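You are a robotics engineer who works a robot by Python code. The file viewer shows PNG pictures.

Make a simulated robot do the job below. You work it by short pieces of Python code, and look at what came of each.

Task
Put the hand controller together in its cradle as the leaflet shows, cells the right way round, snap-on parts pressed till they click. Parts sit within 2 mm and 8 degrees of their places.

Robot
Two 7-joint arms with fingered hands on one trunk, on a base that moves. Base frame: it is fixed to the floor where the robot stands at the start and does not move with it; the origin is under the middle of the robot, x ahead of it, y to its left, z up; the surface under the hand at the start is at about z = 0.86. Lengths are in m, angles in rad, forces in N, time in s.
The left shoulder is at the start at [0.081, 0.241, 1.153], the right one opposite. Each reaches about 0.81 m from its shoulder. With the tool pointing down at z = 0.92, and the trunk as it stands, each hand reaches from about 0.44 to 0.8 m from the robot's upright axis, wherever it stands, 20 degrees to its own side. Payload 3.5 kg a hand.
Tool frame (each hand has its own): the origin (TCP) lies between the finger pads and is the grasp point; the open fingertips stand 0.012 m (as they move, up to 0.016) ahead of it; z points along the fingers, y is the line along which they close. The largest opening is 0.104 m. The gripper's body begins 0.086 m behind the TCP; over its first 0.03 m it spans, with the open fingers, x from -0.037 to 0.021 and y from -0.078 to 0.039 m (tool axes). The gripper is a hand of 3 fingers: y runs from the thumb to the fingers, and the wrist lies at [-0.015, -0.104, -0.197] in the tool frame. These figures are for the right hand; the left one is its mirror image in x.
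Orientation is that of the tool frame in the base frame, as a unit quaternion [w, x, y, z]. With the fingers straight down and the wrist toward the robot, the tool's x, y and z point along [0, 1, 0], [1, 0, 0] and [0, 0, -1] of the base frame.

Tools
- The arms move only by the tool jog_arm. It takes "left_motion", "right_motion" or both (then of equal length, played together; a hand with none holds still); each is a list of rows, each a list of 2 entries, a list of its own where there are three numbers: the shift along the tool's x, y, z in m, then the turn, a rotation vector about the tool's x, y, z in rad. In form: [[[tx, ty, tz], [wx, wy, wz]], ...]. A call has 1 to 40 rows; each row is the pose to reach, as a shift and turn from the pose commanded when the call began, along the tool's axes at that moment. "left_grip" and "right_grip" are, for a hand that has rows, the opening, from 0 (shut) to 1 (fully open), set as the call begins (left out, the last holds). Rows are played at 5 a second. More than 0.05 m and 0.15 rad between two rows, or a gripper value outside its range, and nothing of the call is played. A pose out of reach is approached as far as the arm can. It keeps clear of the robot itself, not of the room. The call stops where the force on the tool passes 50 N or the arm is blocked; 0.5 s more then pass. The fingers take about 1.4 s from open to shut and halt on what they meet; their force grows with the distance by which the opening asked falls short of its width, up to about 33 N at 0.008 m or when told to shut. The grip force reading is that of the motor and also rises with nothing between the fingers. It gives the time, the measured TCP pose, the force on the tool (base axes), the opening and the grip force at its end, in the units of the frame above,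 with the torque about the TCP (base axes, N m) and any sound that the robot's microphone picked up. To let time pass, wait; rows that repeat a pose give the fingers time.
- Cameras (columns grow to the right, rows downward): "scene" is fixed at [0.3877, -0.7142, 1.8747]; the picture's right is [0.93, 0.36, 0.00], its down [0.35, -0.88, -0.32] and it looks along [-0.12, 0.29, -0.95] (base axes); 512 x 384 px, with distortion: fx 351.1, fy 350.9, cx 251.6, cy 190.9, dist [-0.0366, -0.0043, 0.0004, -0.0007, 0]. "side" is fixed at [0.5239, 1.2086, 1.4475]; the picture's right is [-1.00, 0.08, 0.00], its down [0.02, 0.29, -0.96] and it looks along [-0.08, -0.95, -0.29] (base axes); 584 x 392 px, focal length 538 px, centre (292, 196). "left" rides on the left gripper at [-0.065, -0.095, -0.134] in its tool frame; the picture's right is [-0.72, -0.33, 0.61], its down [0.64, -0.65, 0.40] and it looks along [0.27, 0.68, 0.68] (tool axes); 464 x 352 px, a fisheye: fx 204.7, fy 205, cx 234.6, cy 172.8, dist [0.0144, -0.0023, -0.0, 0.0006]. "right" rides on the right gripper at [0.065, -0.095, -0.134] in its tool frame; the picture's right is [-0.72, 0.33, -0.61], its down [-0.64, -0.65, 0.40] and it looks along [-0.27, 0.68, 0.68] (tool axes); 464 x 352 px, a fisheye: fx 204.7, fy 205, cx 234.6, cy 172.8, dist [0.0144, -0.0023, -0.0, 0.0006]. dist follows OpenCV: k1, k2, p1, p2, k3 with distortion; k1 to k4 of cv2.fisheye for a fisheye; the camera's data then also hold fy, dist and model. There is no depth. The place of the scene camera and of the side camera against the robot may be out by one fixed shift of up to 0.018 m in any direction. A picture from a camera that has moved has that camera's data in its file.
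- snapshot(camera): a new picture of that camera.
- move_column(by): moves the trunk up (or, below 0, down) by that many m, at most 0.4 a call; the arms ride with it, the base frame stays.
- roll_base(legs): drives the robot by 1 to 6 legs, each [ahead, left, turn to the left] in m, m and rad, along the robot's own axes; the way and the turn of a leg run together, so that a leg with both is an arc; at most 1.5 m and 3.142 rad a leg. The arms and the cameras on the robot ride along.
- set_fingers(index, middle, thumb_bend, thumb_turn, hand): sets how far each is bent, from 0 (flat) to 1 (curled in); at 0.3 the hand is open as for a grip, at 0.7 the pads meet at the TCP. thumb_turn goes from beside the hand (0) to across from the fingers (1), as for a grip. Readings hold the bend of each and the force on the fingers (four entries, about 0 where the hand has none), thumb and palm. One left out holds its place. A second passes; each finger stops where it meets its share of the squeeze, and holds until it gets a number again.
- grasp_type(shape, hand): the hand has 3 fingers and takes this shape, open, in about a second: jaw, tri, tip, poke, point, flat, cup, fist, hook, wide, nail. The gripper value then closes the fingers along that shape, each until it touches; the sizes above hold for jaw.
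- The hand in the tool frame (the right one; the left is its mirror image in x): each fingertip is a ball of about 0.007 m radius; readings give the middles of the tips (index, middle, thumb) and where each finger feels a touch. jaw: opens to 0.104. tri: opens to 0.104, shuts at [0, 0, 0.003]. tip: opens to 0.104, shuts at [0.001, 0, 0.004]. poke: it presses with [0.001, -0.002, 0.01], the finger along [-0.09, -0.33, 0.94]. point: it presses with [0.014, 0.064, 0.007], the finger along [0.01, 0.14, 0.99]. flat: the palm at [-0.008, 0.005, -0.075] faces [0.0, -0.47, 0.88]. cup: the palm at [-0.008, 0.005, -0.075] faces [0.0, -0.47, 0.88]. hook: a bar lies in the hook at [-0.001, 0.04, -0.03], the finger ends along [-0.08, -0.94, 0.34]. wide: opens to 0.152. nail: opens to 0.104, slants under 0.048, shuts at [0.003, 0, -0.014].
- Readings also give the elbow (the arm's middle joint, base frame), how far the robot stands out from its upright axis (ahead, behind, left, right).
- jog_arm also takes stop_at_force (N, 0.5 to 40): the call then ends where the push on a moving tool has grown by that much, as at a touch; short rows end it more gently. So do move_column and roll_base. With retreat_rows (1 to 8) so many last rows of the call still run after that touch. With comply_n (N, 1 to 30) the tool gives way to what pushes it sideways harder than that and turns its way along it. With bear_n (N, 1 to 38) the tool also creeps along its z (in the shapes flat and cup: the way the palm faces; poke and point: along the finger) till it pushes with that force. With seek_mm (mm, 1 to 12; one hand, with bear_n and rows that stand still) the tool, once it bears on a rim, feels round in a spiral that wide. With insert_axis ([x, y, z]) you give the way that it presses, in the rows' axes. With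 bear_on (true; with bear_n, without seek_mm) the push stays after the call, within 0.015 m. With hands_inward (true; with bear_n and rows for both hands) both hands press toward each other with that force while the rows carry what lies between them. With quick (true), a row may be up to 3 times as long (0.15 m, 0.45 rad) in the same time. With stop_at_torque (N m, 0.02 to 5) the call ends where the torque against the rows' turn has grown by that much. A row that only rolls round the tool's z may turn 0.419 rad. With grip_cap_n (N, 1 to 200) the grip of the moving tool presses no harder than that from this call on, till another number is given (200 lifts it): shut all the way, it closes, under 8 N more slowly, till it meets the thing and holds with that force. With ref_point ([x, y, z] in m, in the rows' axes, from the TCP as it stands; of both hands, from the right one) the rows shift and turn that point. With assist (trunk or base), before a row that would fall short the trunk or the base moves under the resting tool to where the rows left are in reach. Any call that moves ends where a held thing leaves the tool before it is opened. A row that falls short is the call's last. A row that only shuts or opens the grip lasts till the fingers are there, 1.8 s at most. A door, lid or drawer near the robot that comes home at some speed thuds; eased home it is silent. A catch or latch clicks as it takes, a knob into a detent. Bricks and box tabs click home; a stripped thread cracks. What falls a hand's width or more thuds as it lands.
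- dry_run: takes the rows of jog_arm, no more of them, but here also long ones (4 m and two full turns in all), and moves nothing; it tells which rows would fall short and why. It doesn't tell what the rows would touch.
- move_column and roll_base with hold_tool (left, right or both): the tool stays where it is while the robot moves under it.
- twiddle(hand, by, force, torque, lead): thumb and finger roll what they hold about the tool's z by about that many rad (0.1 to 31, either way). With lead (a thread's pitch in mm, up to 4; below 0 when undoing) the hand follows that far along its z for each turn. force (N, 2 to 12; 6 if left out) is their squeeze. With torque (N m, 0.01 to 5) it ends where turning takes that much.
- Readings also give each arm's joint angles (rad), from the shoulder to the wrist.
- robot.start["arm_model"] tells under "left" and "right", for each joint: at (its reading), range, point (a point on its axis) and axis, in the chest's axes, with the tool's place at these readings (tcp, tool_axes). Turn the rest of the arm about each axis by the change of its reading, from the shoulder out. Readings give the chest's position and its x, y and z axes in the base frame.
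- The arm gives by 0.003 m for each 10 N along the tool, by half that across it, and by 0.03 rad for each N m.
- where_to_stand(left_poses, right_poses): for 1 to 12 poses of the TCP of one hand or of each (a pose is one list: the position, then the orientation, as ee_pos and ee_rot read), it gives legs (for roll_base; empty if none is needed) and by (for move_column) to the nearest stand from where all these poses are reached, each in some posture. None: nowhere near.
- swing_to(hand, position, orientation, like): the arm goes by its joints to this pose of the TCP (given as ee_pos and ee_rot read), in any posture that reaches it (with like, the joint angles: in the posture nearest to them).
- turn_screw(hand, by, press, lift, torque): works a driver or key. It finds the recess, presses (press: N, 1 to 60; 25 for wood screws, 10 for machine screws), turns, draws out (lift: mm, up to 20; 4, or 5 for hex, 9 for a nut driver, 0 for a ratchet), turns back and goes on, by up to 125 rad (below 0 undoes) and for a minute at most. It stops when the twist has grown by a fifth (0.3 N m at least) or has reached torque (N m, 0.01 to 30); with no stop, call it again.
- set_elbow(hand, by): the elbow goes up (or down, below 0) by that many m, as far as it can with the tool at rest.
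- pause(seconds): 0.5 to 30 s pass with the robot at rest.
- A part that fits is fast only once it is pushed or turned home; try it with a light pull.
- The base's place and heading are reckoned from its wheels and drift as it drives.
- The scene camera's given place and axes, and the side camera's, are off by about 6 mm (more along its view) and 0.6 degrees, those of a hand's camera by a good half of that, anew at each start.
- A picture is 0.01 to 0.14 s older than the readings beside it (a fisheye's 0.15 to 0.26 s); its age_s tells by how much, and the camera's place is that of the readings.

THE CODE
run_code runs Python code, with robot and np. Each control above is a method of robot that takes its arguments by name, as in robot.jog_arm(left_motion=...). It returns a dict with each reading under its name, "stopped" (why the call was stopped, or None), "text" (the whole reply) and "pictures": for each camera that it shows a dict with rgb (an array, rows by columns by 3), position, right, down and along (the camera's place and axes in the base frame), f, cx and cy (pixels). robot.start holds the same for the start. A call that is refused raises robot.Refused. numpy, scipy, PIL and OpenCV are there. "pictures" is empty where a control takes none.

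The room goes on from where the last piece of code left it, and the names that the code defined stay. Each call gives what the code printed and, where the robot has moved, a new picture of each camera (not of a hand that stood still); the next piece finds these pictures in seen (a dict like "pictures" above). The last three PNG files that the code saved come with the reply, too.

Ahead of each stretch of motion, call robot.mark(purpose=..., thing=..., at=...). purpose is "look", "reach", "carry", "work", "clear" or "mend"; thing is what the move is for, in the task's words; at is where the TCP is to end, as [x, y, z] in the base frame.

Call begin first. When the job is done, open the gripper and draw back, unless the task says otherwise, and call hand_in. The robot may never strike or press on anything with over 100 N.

Request:
begin()

```text
The code runs in /workdir/runs/start0.
t: 0.0
left_ee_pos: [0.5274, -0.0348, 1.1877]
left_ee_rot: [0.0, 0.707, 0.707, 0.0]
left_wrist_force: [-0.3, -0.3, -0.3]
left_wrist_torque: [-0.02, 0.01, -0.04]
left_opening: 0.1038
left_grasp_force: 0.1
left_shape: jaw
left_bend: [0.3, 0.3, 0.3, 0.97]
left_finger forces: [0.0, 0.0, 0.2, 0.0, 0.1, 0.0]
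left_fingertips: [[-0.0062, 0.058, 0.0033], [0.01, 0.0592, 0.0047], [-0.0005, -0.0585, 0.0017]]
left_joint angles: [1.915, -0.058, -0.951, 1.349, 0.901, -2.011, 1.096]
left_elbow: [0.3754, 0.1995, 1.22]
right_ee_pos: [0.3241, -0.4007, 1.0783]
right_ee_rot: [0.0, 0.707, 0.708, 0.0]
right_wrist_force: [0.1, 0.3, 0.5]
right_wrist_torque: [0.02, -0.01, -0.03]
right_opening: 0.1039
right_grasp_force: 0.0
right_shape: jaw
right_bend: [0.3, 0.3, 0.3, 0.97]
right_finger forces: [0.0, 0.0, 0.0, 0.0, 0.0, 0.0]
right_fingertips: [[0.0057, 0.0579, 0.0032], [-0.0103, 0.0593, 0.0038], [-0.0001, -0.0588, 0.0024]]
right_joint angles: [-0.07, 1.203, 1.098, 2.436, 1.553, -1.861, 0.55]
right_elbow: [0.0735, -0.5299, 1.0681]
trunk travel left (down, up): [-0.25, 0.504]
robot x, y, heading: [-0.0001, -0.0025, 0.003]
stands out: [0.604, 0.24, 0.302, 0.6]
chest position: [0.0608, -0.0003, 1.1569]
chest axes: [[0.9853, 0.0, -0.1709], [0.0, 1.0, 0.0], [0.1709, 0.0, 0.9853]]
at 0 s; pictures: scene, right, left, side
```

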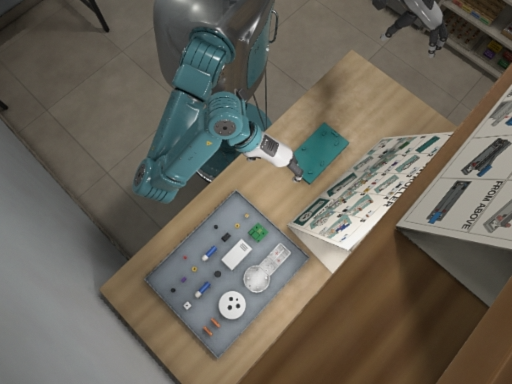

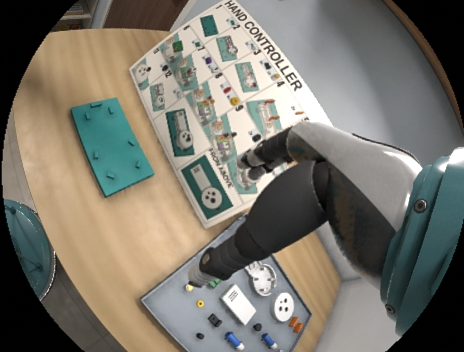

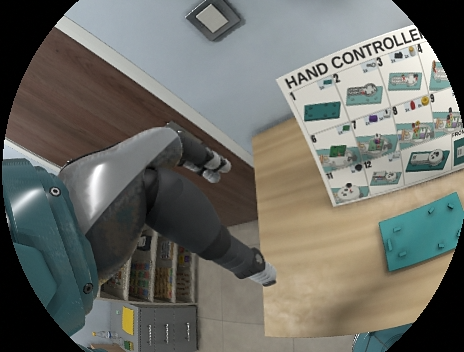

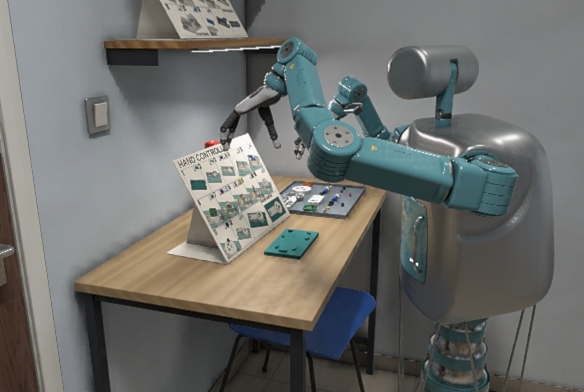

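```python
import cv2, os
from PIL import Image
print(os.getcwd())
print(robot.start.keys())
P=robot.start['pictures']
for k,v in P.items():
    print(k,{a:(b if a!='rgb' else b.shape) for a,b in v.items()})
def up(p,box,s,name):
    im=p['rgb'] if isinstance(p,dict) else p
    x0,y0,x1,y1=box
    c=cv2.resize(im[y0:y1,x0:x1],None,fx=s,fy=s,interpolation=cv2.INTER_CUBIC)
    Image.fromarray(c).save(name)
up(P['scene'],(135,180,320,365),6,'a.png')
up(P['scene'],(280,110,460,280),6,'b.png')
up(P['right'],(120,0,340,240),5,'c.png')
print(robot.start['arm_model'])
```

```text
/workdir/runs/start0
dict_keys(['stopped', 'text', 't', 'left_ee_pos', 'left_ee_rot', 'left_wrist_force', 'left_wrist_torque', 'left_opening', 'left_grasp_force', 'left_shape', 'left_bend', 'left_finger forces', 'left_fingertips', 'left_joint angles', 'left_elbow', 'right_ee_pos', 'right_ee_rot', 'right_wrist_force', 'right_wrist_torque', 'right_opening', 'right_grasp_force', 'right_shape', 'right_bend', 'right_finger forces', 'right_fingertips', 'right_joint angles', 'right_elbow', 'trunk travel left (down, up)', 'robot x, y, heading', 'stands out', 'chest position', 'chest axes', 'pictures', 'arm_model'])
scene {'position': array([ 0.3877, -0.7142,  1.8747]), 'right': array([0.9312, 0.3644, 0.    ]), 'down': array([ 0.3457, -0.8836, -0.3158]), 'along': array([-0.1151,  0.2941, -0.9488]), 'f': 351.1, 'cx': 251.6, 'cy': 190.9, 'fy': 350.9, 'dist': array([-0.0366, -0.0043,  0.0004, -0.0007,  0.    ]), 'model': 'radial', 'age_s': 0.023, 'rgb': (384, 512, 3)}
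right {'position': array([ 0.2299, -0.3359,  1.2108]), 'right': array([ 0.3274, -0.7185,  0.6137]), 'down': array([-0.6516, -0.642 , -0.404 ]), 'along': array([ 0.6843, -0.2677, -0.6783]), 'f': 204.7, 'cx': 234.6, 'cy': 172.8, 'fy': 205.0, 'dist': array([ 0.0144, -0.0023, -0.    ,  0.0006]), 'model': 'fisheye', 'age_s': 0.177, 'rgb': (352, 464, 3)}
left {'position': array([ 0.4328, -0.1013,  1.3229]), 'right': array([-0.3254, -0.7202, -0.6128]), 'down': array([-0.6527,  0.64  , -0.4055]), 'along': array([ 0.6842,  0.2679, -0.6783]), 'f': 204.7, 'cx': 234.6, 'cy': 172.8, 'fy': 205.0, 'dist': array([ 0.0144, -0.0023, -0.    ,  0.0006]), 'model': 'fisheye', 'age_s': 0.199, 'rgb': (352, 464, 3)}
side {'position': array([0.5239, 1.2086, 1.4475]), 'right': array([-0.9967,  0.0812,  0.    ]), 'down': array([ 0.0237,  0.2906, -0.9566]), 'along': array([-0.0777, -0.9534, -0.2915]), 'f': 538.5, 'cx': 292.0, 'cy': 196.0, 'age_s': 0.013, 'rgb': (392, 584, 3)}
{'left': {'at': [1.9148, -0.05725, -0.9512, 1.34844, 0.90007, -2.0101, 1.09642], 'range': [[-1.15192, 2.96706], [-0.40143, 2.56563], [-2.56563, 2.56563], [0.03491, 2.51327], [-2.86234, 2.86234], [-2.00713, 2.00713], [-3.00197, 3.00197]], 'point': [[0.02, 0.1735, 0.0], [0.02, 0.2405, 0.0], [0.105, 0.2353, 0.0305], [0.2966, 0.1999, 0.1168], [0.3221, 0.1317, 0.1756], [0.3171, -0.0207, 0.2877], [0.3572, -0.0207, 0.2501]], 'axis': [[0.0, -1.0, 0.0], [-0.3372, 0.0, 0.9414], [-0.9399, 0.0571, -0.3366], [0.2433, -0.5798, -0.7776], [0.0265, 0.8053, -0.5922], [-0.6083, -0.4571, -0.6488], [-0.7292, -0.0009, 0.6843]], 'slides': [False, False, False, False, False, False, False], 'tcp': [0.4536, -0.0356, 0.1112], 'tool_axes': [[-0.0008, 1.0, 0.0004], [0.9854, 0.0008, 0.1705], [0.1705, 0.0005, -0.9854]]}, 'right': {'at': [-0.06929, 1.20166, 1.09764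, 2.43613, 1.55282, -1.85965, 0.5496], 'range': [[-1.15192, 2.96706], [-0.40143, 2.56563], [-2.56563, 2.56563], [0.03491, 2.51327], [-2.86234, 2.86234], [-2.00713, 2.00713], [-3.00197, 3.00197]], 'point': [[0.02, -0.1735, 0.0], [0.02, -0.2405, 0.0], [0.0177, -0.3249, -0.0326], [0.0272, -0.531, -0.0857], [0.0692, -0.5107, -0.0045], [0.1356, -0.4157, 0.1451], [0.1758, -0.4157, 0.1075]], 'axis': [[0.0, -1.0, 0.0], [-0.9976, 0.0, 0.0692], [-0.0249, -0.9327, -0.3599], [-0.8586, -0.1644, 0.4856], [0.351, 0.5019, 0.7905], [0.3582, -0.852, 0.3819], [0.7294, -0.0001, -0.6841]], 'slides': [False, False, False, False, False, False, False], 'tcp': [0.2722, -0.4007, -0.0314], 'tool_axes': [[-0.0009, 1.0, -0.0011], [0.9853, 0.001, 0.1708], [0.1708, -0.0009, -0.9853]]}}
at 0 s; pictures: a.png, b.png, c.png
```

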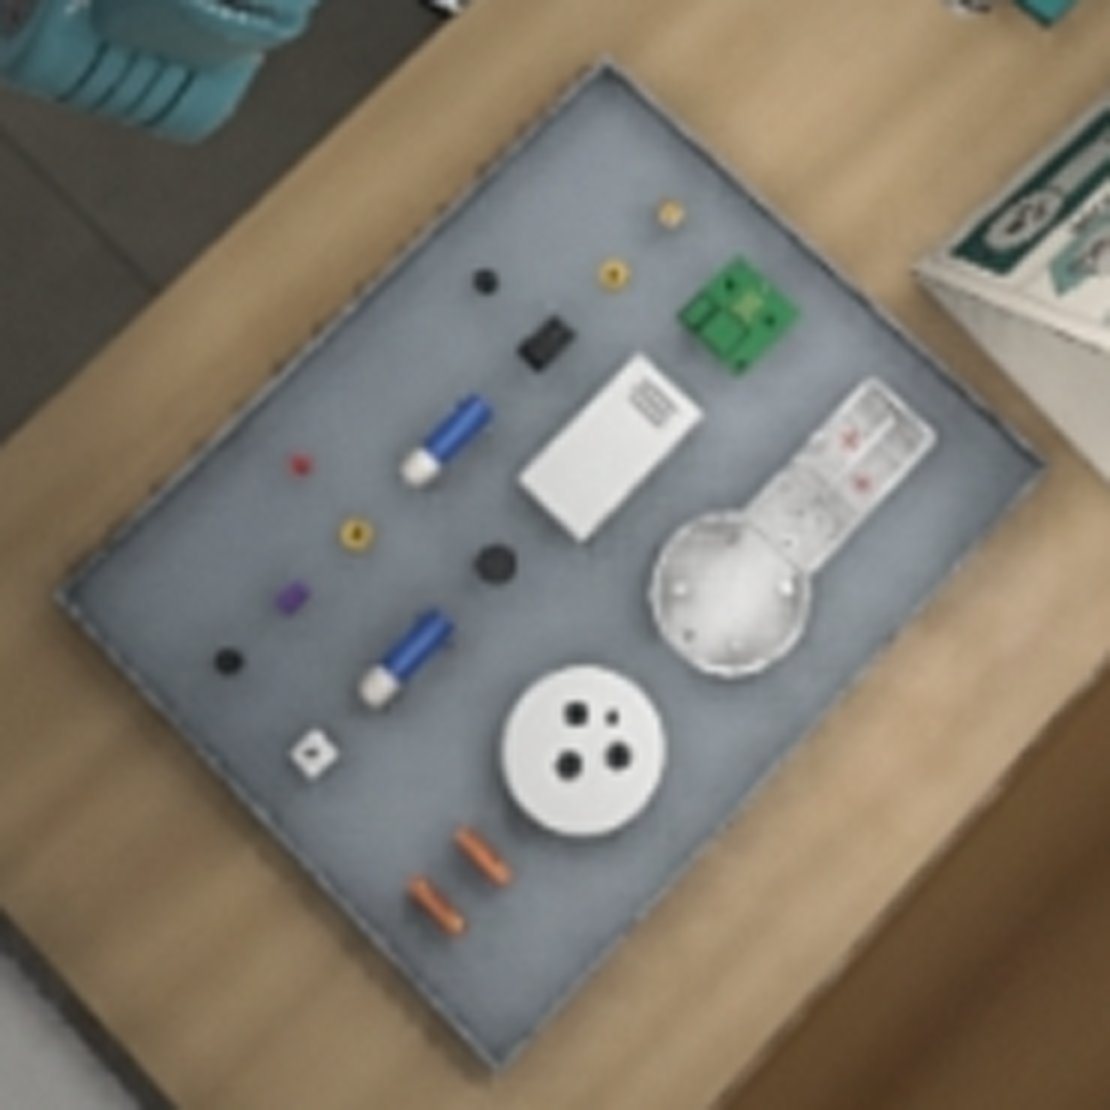

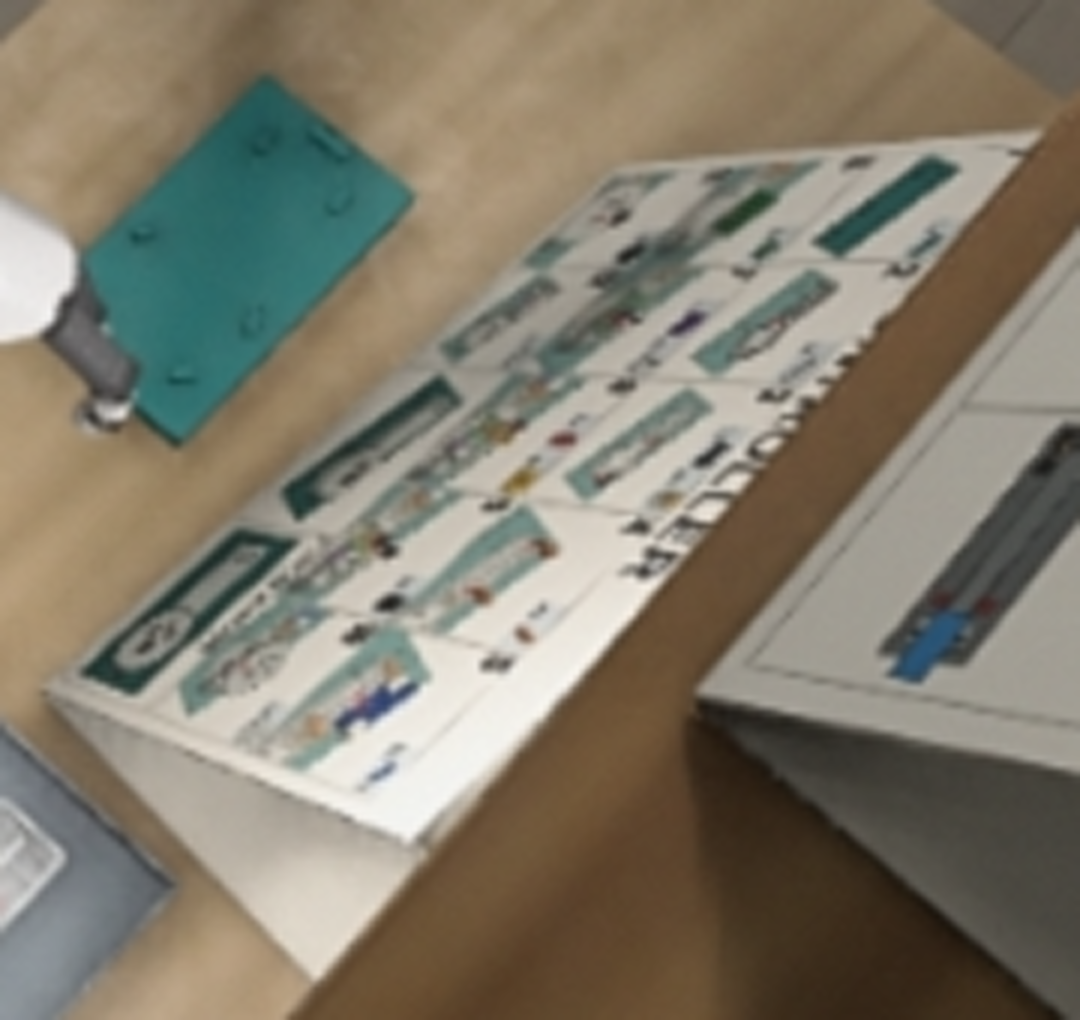

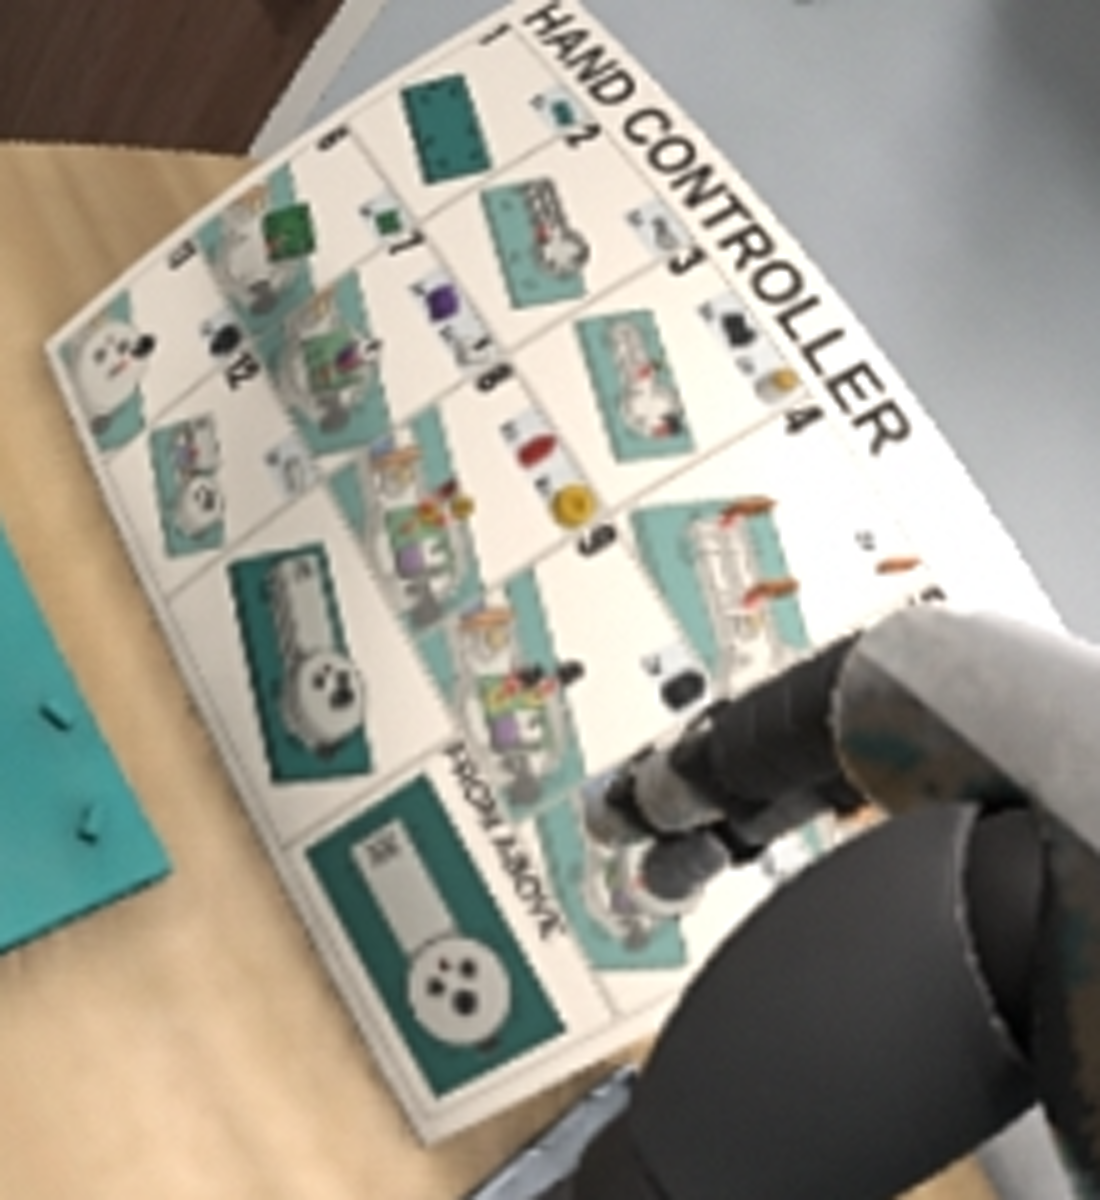

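```python
lib = r'''
import numpy as np, cv2
from PIL import Image
from scipy.spatial.transform import Rotation as Rot
from scipy.optimize import least_squares
def camR(p):
    M=np.array([p['right'],p['down'],p['along']],float)
    u,s,vt=np.linalg.svd(M); return u@vt
def proj(p,X):
    X=np.asarray(X,float); sh=X.shape[:-1]; X=X.reshape(-1,3)
    c=(X-p['position'])@camR(p).T
    fx=p['f']; fy=p.get('fy',fx); m=p.get('model')
    if m=='fisheye':
        r=np.hypot(c[:,0],c[:,1])+1e-12; th=np.arctan2(r,c[:,2]); k=p['dist']
        td=th*(1+k[0]*th**2+k[1]*th**4+k[2]*th**6+k[3]*th**8)
        x=c[:,0]/r*td; y=c[:,1]/r*td
    else:
        x=c[:,0]/c[:,2]; y=c[:,1]/c[:,2]
        if m=='radial':
            k1,k2,p1,p2,k3=p['dist']; r2=x*x+y*y; d=1+k1*r2+k2*r2*r2+k3*r2**3
            x,y=x*d+2*p1*x*y+p2*(r2+2*x*x), y*d+p1*(r2+2*y*y)+2*p2*x*y
    return np.stack([fx*x+p['cx'],fy*y+p['cy']],-1).reshape(*sh,2)
def ray(p,uv):
    uv=np.asarray(uv,float); sh=uv.shape[:-1]; uv=uv.reshape(-1,2)
    fx=p['f']; fy=p.get('fy',fx); m=p.get('model')
    x=(uv[:,0]-p['cx'])/fx; y=(uv[:,1]-p['cy'])/fy
    if m=='fisheye':
        td=np.hypot(x,y)+1e-12; k=p['dist']; th=td.copy()
        for i in range(20): th=td/(1+k[0]*th**2+k[1]*th**4+k[2]*th**6+k[3]*th**8)
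        c=np.stack([x/td*np.sin(th),y/td*np.sin(th),np.cos(th)],-1)
    else:
        if m=='radial':
            k1,k2,p1,p2,k3=p['dist']; x0,y0=x.copy(),y.copy()
            for i in range(20):
                r2=x*x+y*y; d=1+k1*r2+k2*r2*r2+k3*r2**3
                x,y=(x0-(2*p1*x*y+p2*(r2+2*x*x)))/d,(y0-(p1*(r2+2*y*y)+2*p2*x*y))/d
        c=np.stack([x,y,np.ones_like(x)],-1); c/=np.linalg.norm(c,axis=1,keepdims=True)
    return (c@camR(p)).reshape(*sh,3)
def onz(p,uv,z):
    d=ray(p,uv); t=(z-p['position'][2])/d[...,2]
    return p['position']+d*t[...,None]
def tri(obs):
    A=np.zeros((3,3)); b=np.zeros(3)
    for p,uv in obs:
        d=ray(p,uv); M=np.eye(3)-np.outer(d,d); A+=M; b+=M@p['position']
    X=np.linalg.solve(A,b)
    return X,[np.round(proj(p,X)-uv,2) for p,uv in obs]
def rect(p,O,ex,ey,w,h,res,interp=cv2.INTER_CUBIC):
    # O = middle; ex picture right; ey picture down
    W=int(round(w/res)); H=int(round(h/res))
    a=(np.arange(W)-(W-1)/2)*res; b=(np.arange(H)-(H-1)/2)*res
    X=np.asarray(O)+a[None,:,None]*np.asarray(ex)+b[:,None,None]*np.asarray(ey)
    uv=proj(p,X).astype(np.float32)
    return cv2.remap(p['rgb'].astype(np.float32),uv[...,0],uv[...,1],interp)
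def save(im,name): Image.fromarray(np.clip(im,0,255).astype(np.uint8)).save(name)
def up(p,box,s,name=None):
    im=p['rgb'] if isinstance(p,dict) else p
    x0,y0,x1,y1=box
    c=cv2.resize(im[y0:y1,x0:x1].astype(np.float32),None,fx=s,fy=s,interpolation=cv2.INTER_CUBIC)
    if name: save(c,name)
    return c
def q2R(q): return Rot.from_quat([q[1],q[2],q[3],q[0]]).as_matrix()
def R2q(R):
    q=Rot.from_matrix(R).as_quat(); return [q[3],q[0],q[1],q[2]]
'''
open('lib.py','w').write(lib); exec(lib)
np.set_printoptions(precision=4,suppress=True,linewidth=160)
import time
def avg(cam,n=8):
    L=[]
    for i in range(n):
        r=robot.snapshot(camera=cam); L.append(r['pictures'][cam])
    p=dict(L[-1]); p['rgb']=np.mean([l['rgb'].astype(np.float32) for l in L],0)
    p['sd']=np.std([l['rgb'].astype(np.float32) for l in L],0).mean()
    p['r']={k:v for k,v in r.items() if k!='pictures'}
    return p
S0={c:avg(c,6) for c in ['scene','right','left','side']}
for c in S0: print(c,S0[c]['sd'],S0[c]['r'].get('t'))
print(S0['side']['r']['text'])
for c,n in [('scene','a.png'),('right','b.png')]:
    save(rect(S0[c],[0.42,-0.42,0.86],[0,-1,0],[-1,0,0],1.1,0.8,0.001),n)
up(S0['side'],(160,120,390,280),5,'c.png');
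```

```text
scene 0.66370934 None
right 5.587558 None
left 4.0155425 None
side 0.6642638 None
taken
at 0 s; pictures: a.png, b.png, c.png
```

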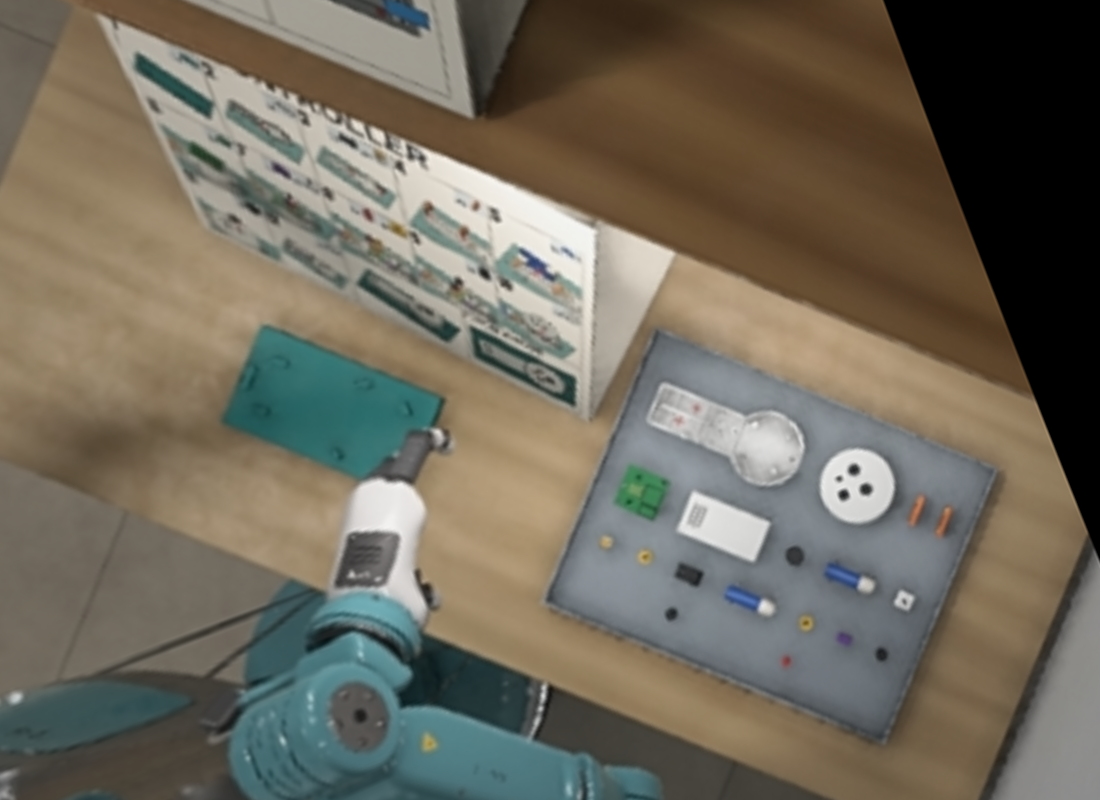

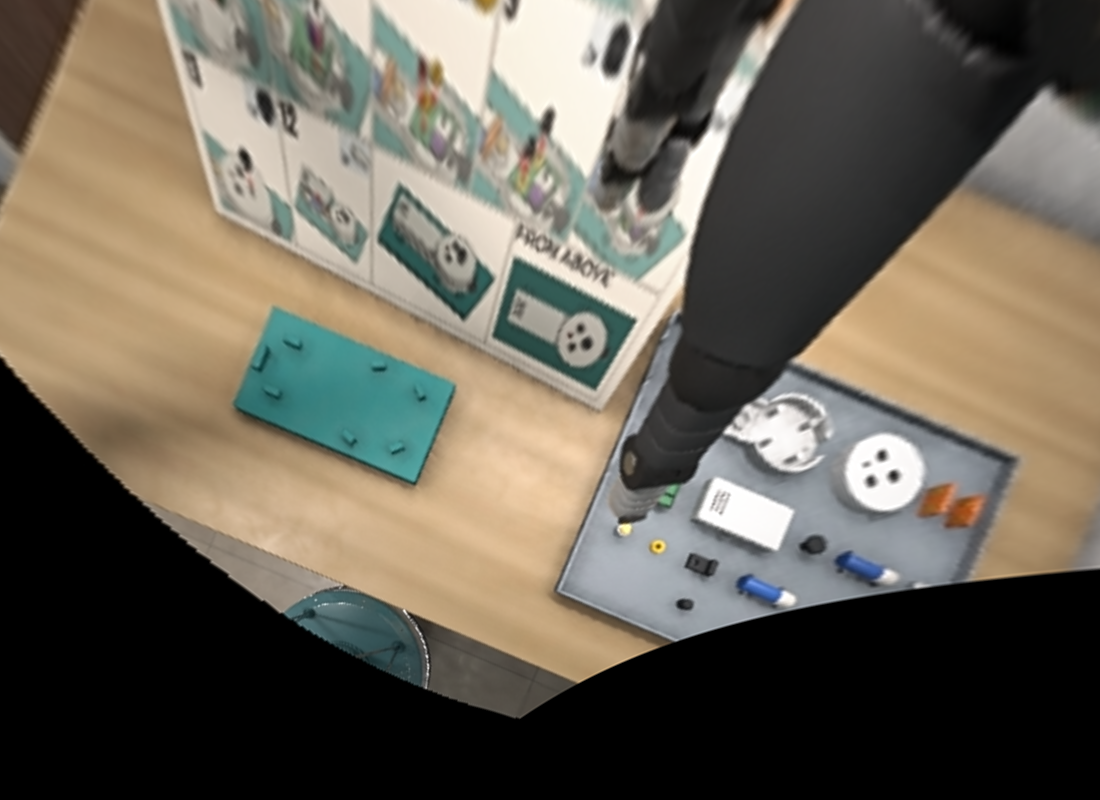

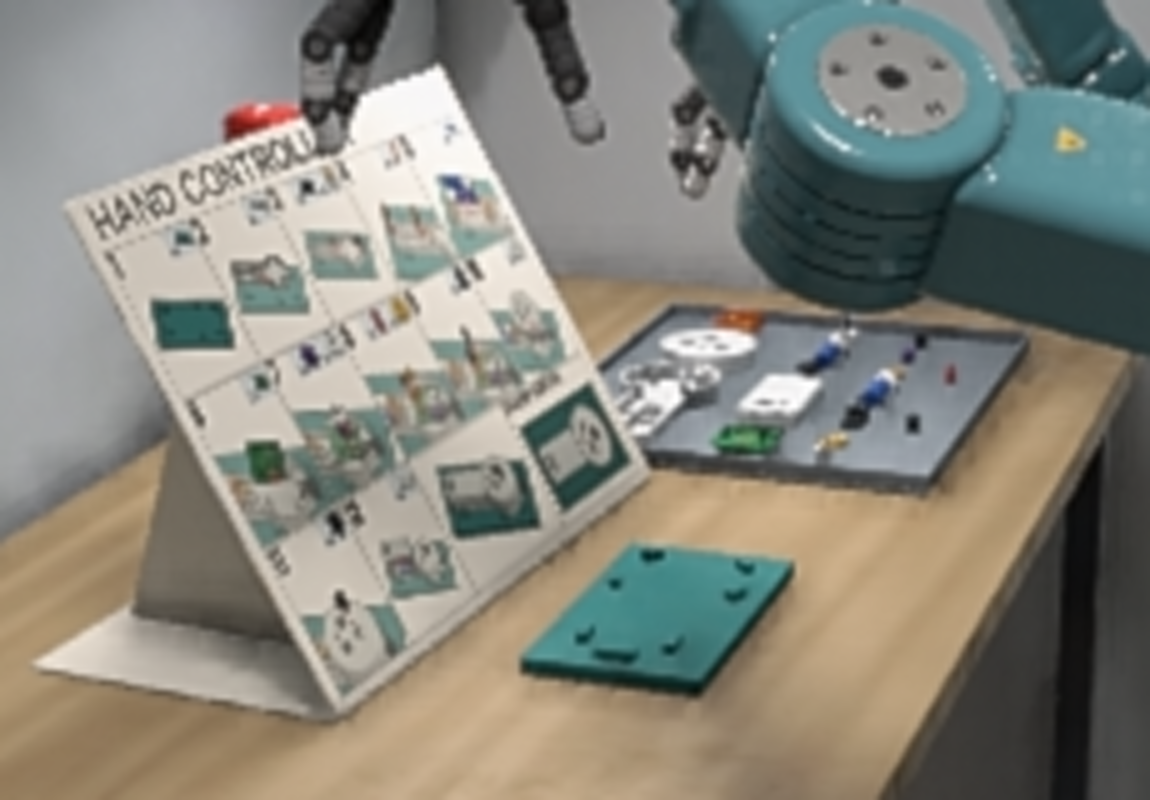

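```python
def o(box,s,X,Y): return np.array([box[0]+(X+.5)/s-.5, box[1]+(Y+.5)/s-.5])
sc,sd,rt,lf=S0['scene'],S0['side'],S0['right'],S0['left']
def fromrect(p,X,Y):
    return proj(p,np.array([0.42-(Y-399.5)*.001,-0.42-(X-549.5)*.001,0.86]))
B=(160,120)
pts={
'cr_farleft':[(sc,fromrect(sc,263,325)),(rt,fromrect(rt,274,307)),(sd,o(B,5,520,663))],
'cr_nearleft':[(sc,fromrect(sc,223,419)),(rt,fromrect(rt,235,404)),(sd,o(B,5,700,683))],
'cr_farright':[(sc,fromrect(sc,444,397)),(rt,fromrect(rt,455,383)),(sd,o(B,5,625,545))],
'cr_nearright':[(rt,fromrect(rt,417,481)),(sd,o(B,5,793,563))],
'lf_botleft':[(sc,fromrect(sc,207,229)),(rt,fromrect(rt,218,214)),(sd,o(B,5,335,712))],
'lf_botright':[(sc,fromrect(sc,590,419)),(rt,fromrect(rt,600,408)),(sd,o(B,5,652,472))],
'lf_topright':[(sc,fromrect(sc,597,224)),(sd,o(B,5,440,65))],
'tray_nl':[(sc,fromrect(sc,545,602)),(rt,fromrect(rt,556,592)),(sd,o(B,5,930,482))],
'tray_fr':[(sc,fromrect(sc,998,469)),(rt,fromrect(rt,1018,458)),(sd,o(B,5,672,305))],
'tray_nr':[(sc,fromrect(sc,885,742)),(sd,o(B,5,1030,333))],
}
for k,v in pts.items(): print(k,*tri(v))
up(lf,(265,10,464,290),4,'a.png');
up(rt,(130,210,330,352),6,'b.png');
up(sd,(90,0,330,100),4,'c.png');
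```

```text
cr_farleft [ 0.4937 -0.1491  0.8777] [array([-0.16,  1.56]), array([-3.04, -0.51]), array([-1.1 , -1.05])]
cr_nearleft [ 0.4009 -0.111   0.8782] [array([-0.39,  1.69]), array([-3.83, -0.7 ]), array([-1.82, -0.77])]
cr_farright [ 0.4229 -0.3236  0.8782] [array([0.11, 0.68]), array([-1.88,  0.19]), array([-0.42, -0.65])]
cr_nearright [ 0.3282 -0.2888  0.8763] [array([-2.39,  1.91]), array([-1.64, -0.51])]
lf_botleft [ 0.5889 -0.0931  0.8751] [array([-0.05,  1.76]), array([-1.67, -1.32]), array([-0.04, -0.44])]
lf_botright [ 0.3989 -0.4636  0.8762] [array([-0.33, -0.46]), array([-1.14,  1.54]), array([-1.43, -0.48])]
lf_topright [ 0.5329 -0.5345  1.1351] [array([-2.85, -1.03]), array([-1.86, -0.34])]
tray_nl [ 0.2218 -0.4208  0.878 ] [array([0.39, 0.15]), array([-2.28,  2.79]), array([-1.46, -0.18])]
tray_fr [ 0.3512 -0.8641  0.8774] [array([ 0.27, -0.69]), array([0.26, 1.48]), array([-1.04,  0.16])]
tray_nr [ 0.0816 -0.7545  0.8792] [array([-0.55, -0.32]), array([-0.44,  0.12])]
at 0 s; pictures: a.png, b.png, c.png
```

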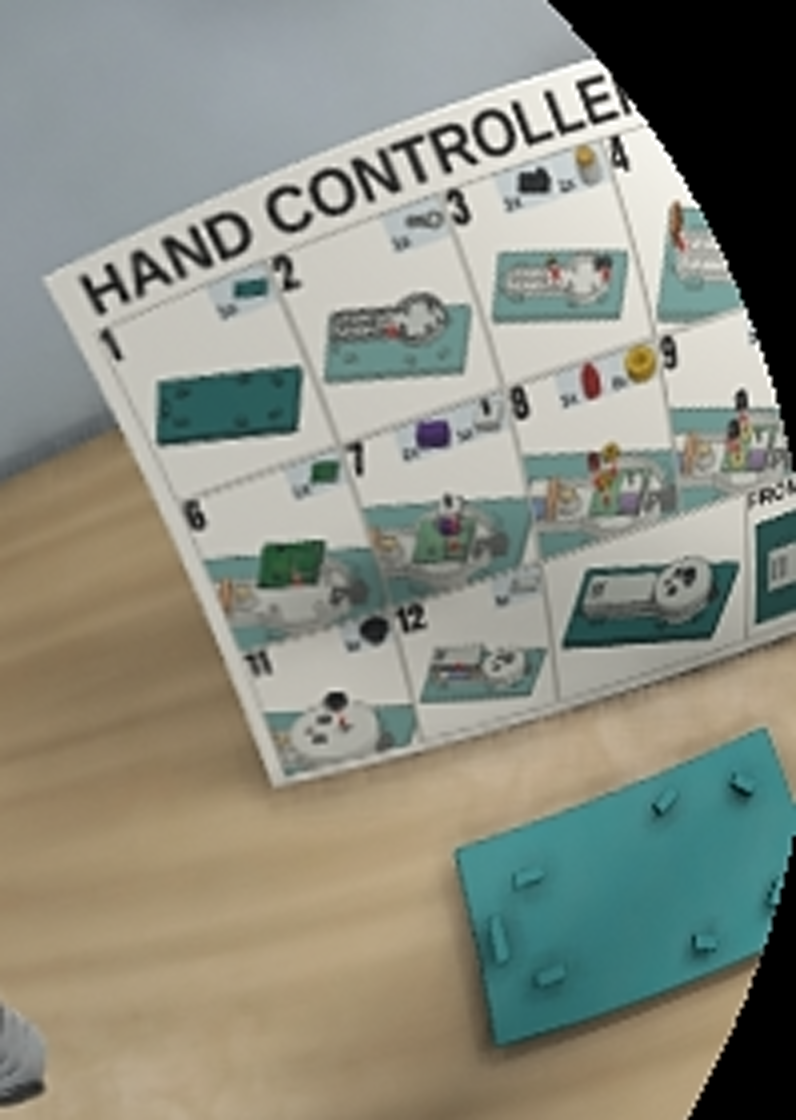

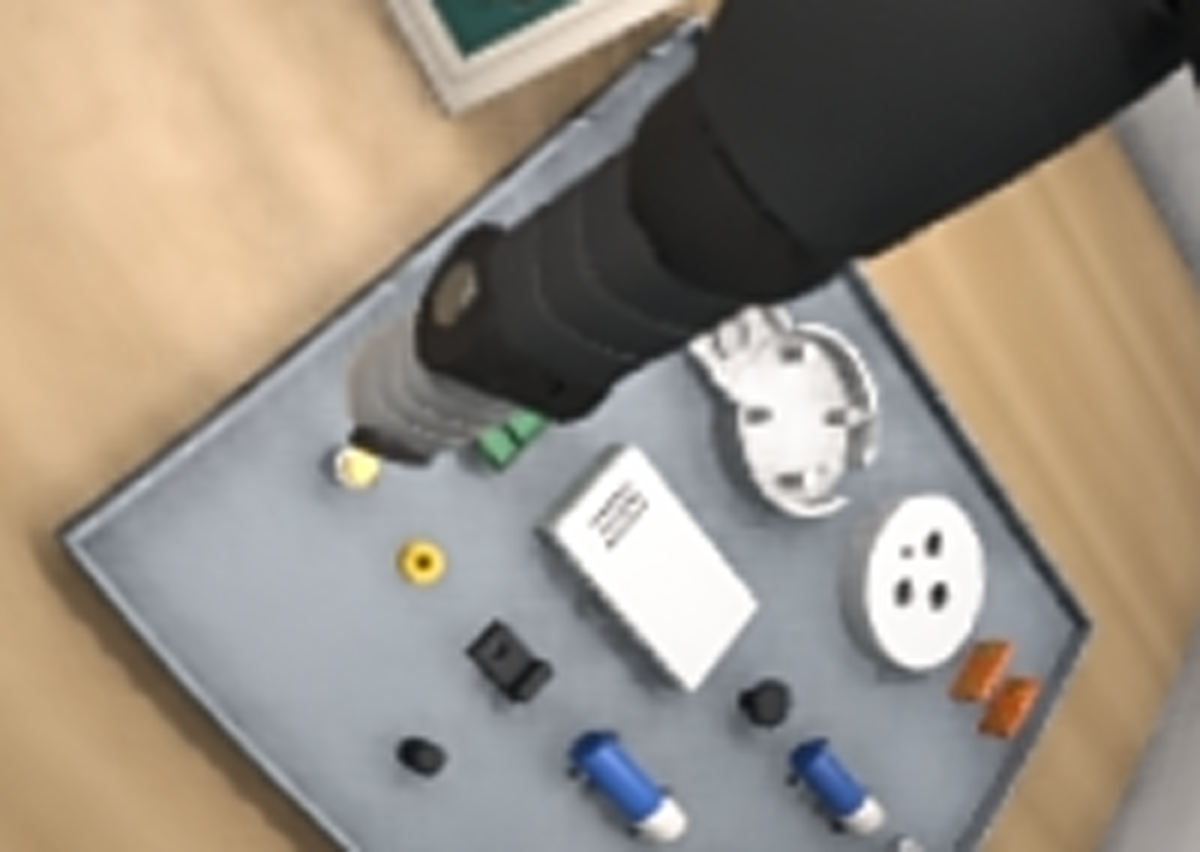

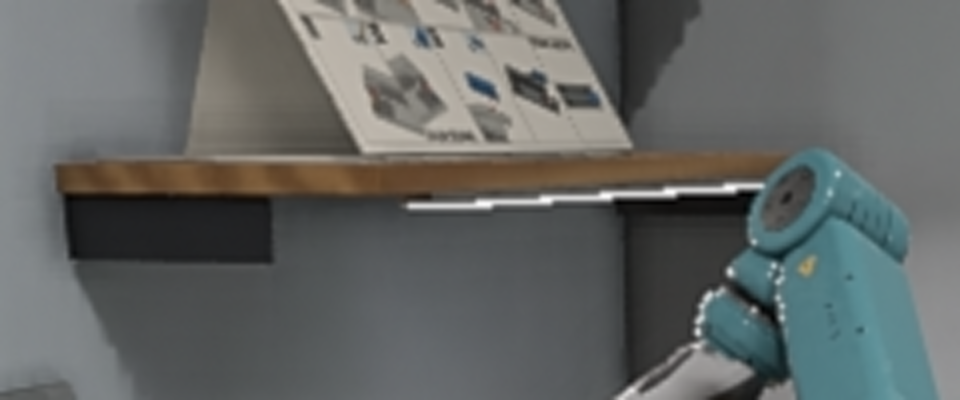

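```python
BL=np.array([0.5889,-0.0931,0.8751]); BR=np.array([0.3989,-0.4636,0.8762]); TR=np.array([0.5329,-0.5345,1.1351])
lx=(BR-BL); lx[2]=0; lx/=np.linalg.norm(lx); lu=TR-BR; lu-=lx*(lu@lx); print(np.linalg.norm(BR-BL),np.linalg.norm(lu)); lu/=np.linalg.norm(lu)
ln=np.cross(lx,lu); LC=(BL+TR)/2; print(lx,lu,ln,LC)
save(rect(lf,LC,lx,-lu,0.46,0.34,0.0004),'a.png')
save(rect(rt,LC,lx,-lu,0.46,0.34,0.0004),'b.png')
# shelf front edge: scene picture points at guessed heights; side picture gives height
for uv in [(512,68),(400,222),(240,384)]:
    print(uv,onz(sc,uv,1.42),onz(sc,uv,1.45))
d=ray(sd,o((90,0),4,380,165)); 
for y in (-0.1,0,0.1): print(sd['position']+d*(y-sd['position'][1])/d[1])
for uv in [(352,51),(100,292),(178,383),(455,126)]: print('table',onz(sc,uv,0.868))
print(robot.start['text'][:200])
print([m for m in dir(robot) if not m.startswith('_')])
print(os.cpu_count())
```

```text
0.41637898602114876 0.30001374982372053
[-0.4563 -0.8898  0.    ] [ 0.4496 -0.2306  0.863 ] [-0.7679  0.3938  0.5053] [ 0.5609 -0.3138  1.0051]
(512, 68) [ 0.645  -0.2283  1.42  ] [ 0.628  -0.2603  1.45  ]
(400, 222) [ 0.5331 -0.5418  1.42  ] [ 0.5235 -0.5531  1.45  ]
(240, 384) [ 0.4065 -0.799   1.42  ] [ 0.4052 -0.7934  1.45  ]
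[ 0.6658 -0.1     1.4277]
[0.655  0.     1.4292]
[0.6441 0.1    1.4307]
table [0.4058 0.2113 0.868 ]
table [-0.0189 -0.8318  0.868 ]
table [ 0.2794 -0.9587  0.868 ]
table [0.8044 0.0495 0.868 ]
t: 0.0
left_ee_pos: [0.5274, -0.0348, 1.1877]
left_ee_rot: [0.0, 0.707, 0.707, 0.0]
left_wrist_force: [-0.3, -0.3, -0.3]
left_wrist_torque: [-0.02, 0.01, -0.04]
left_opening: 0.1038
left_grasp_force: 
['Refused', 'start']
2
at 0 s; pictures: a.png, b.png
```

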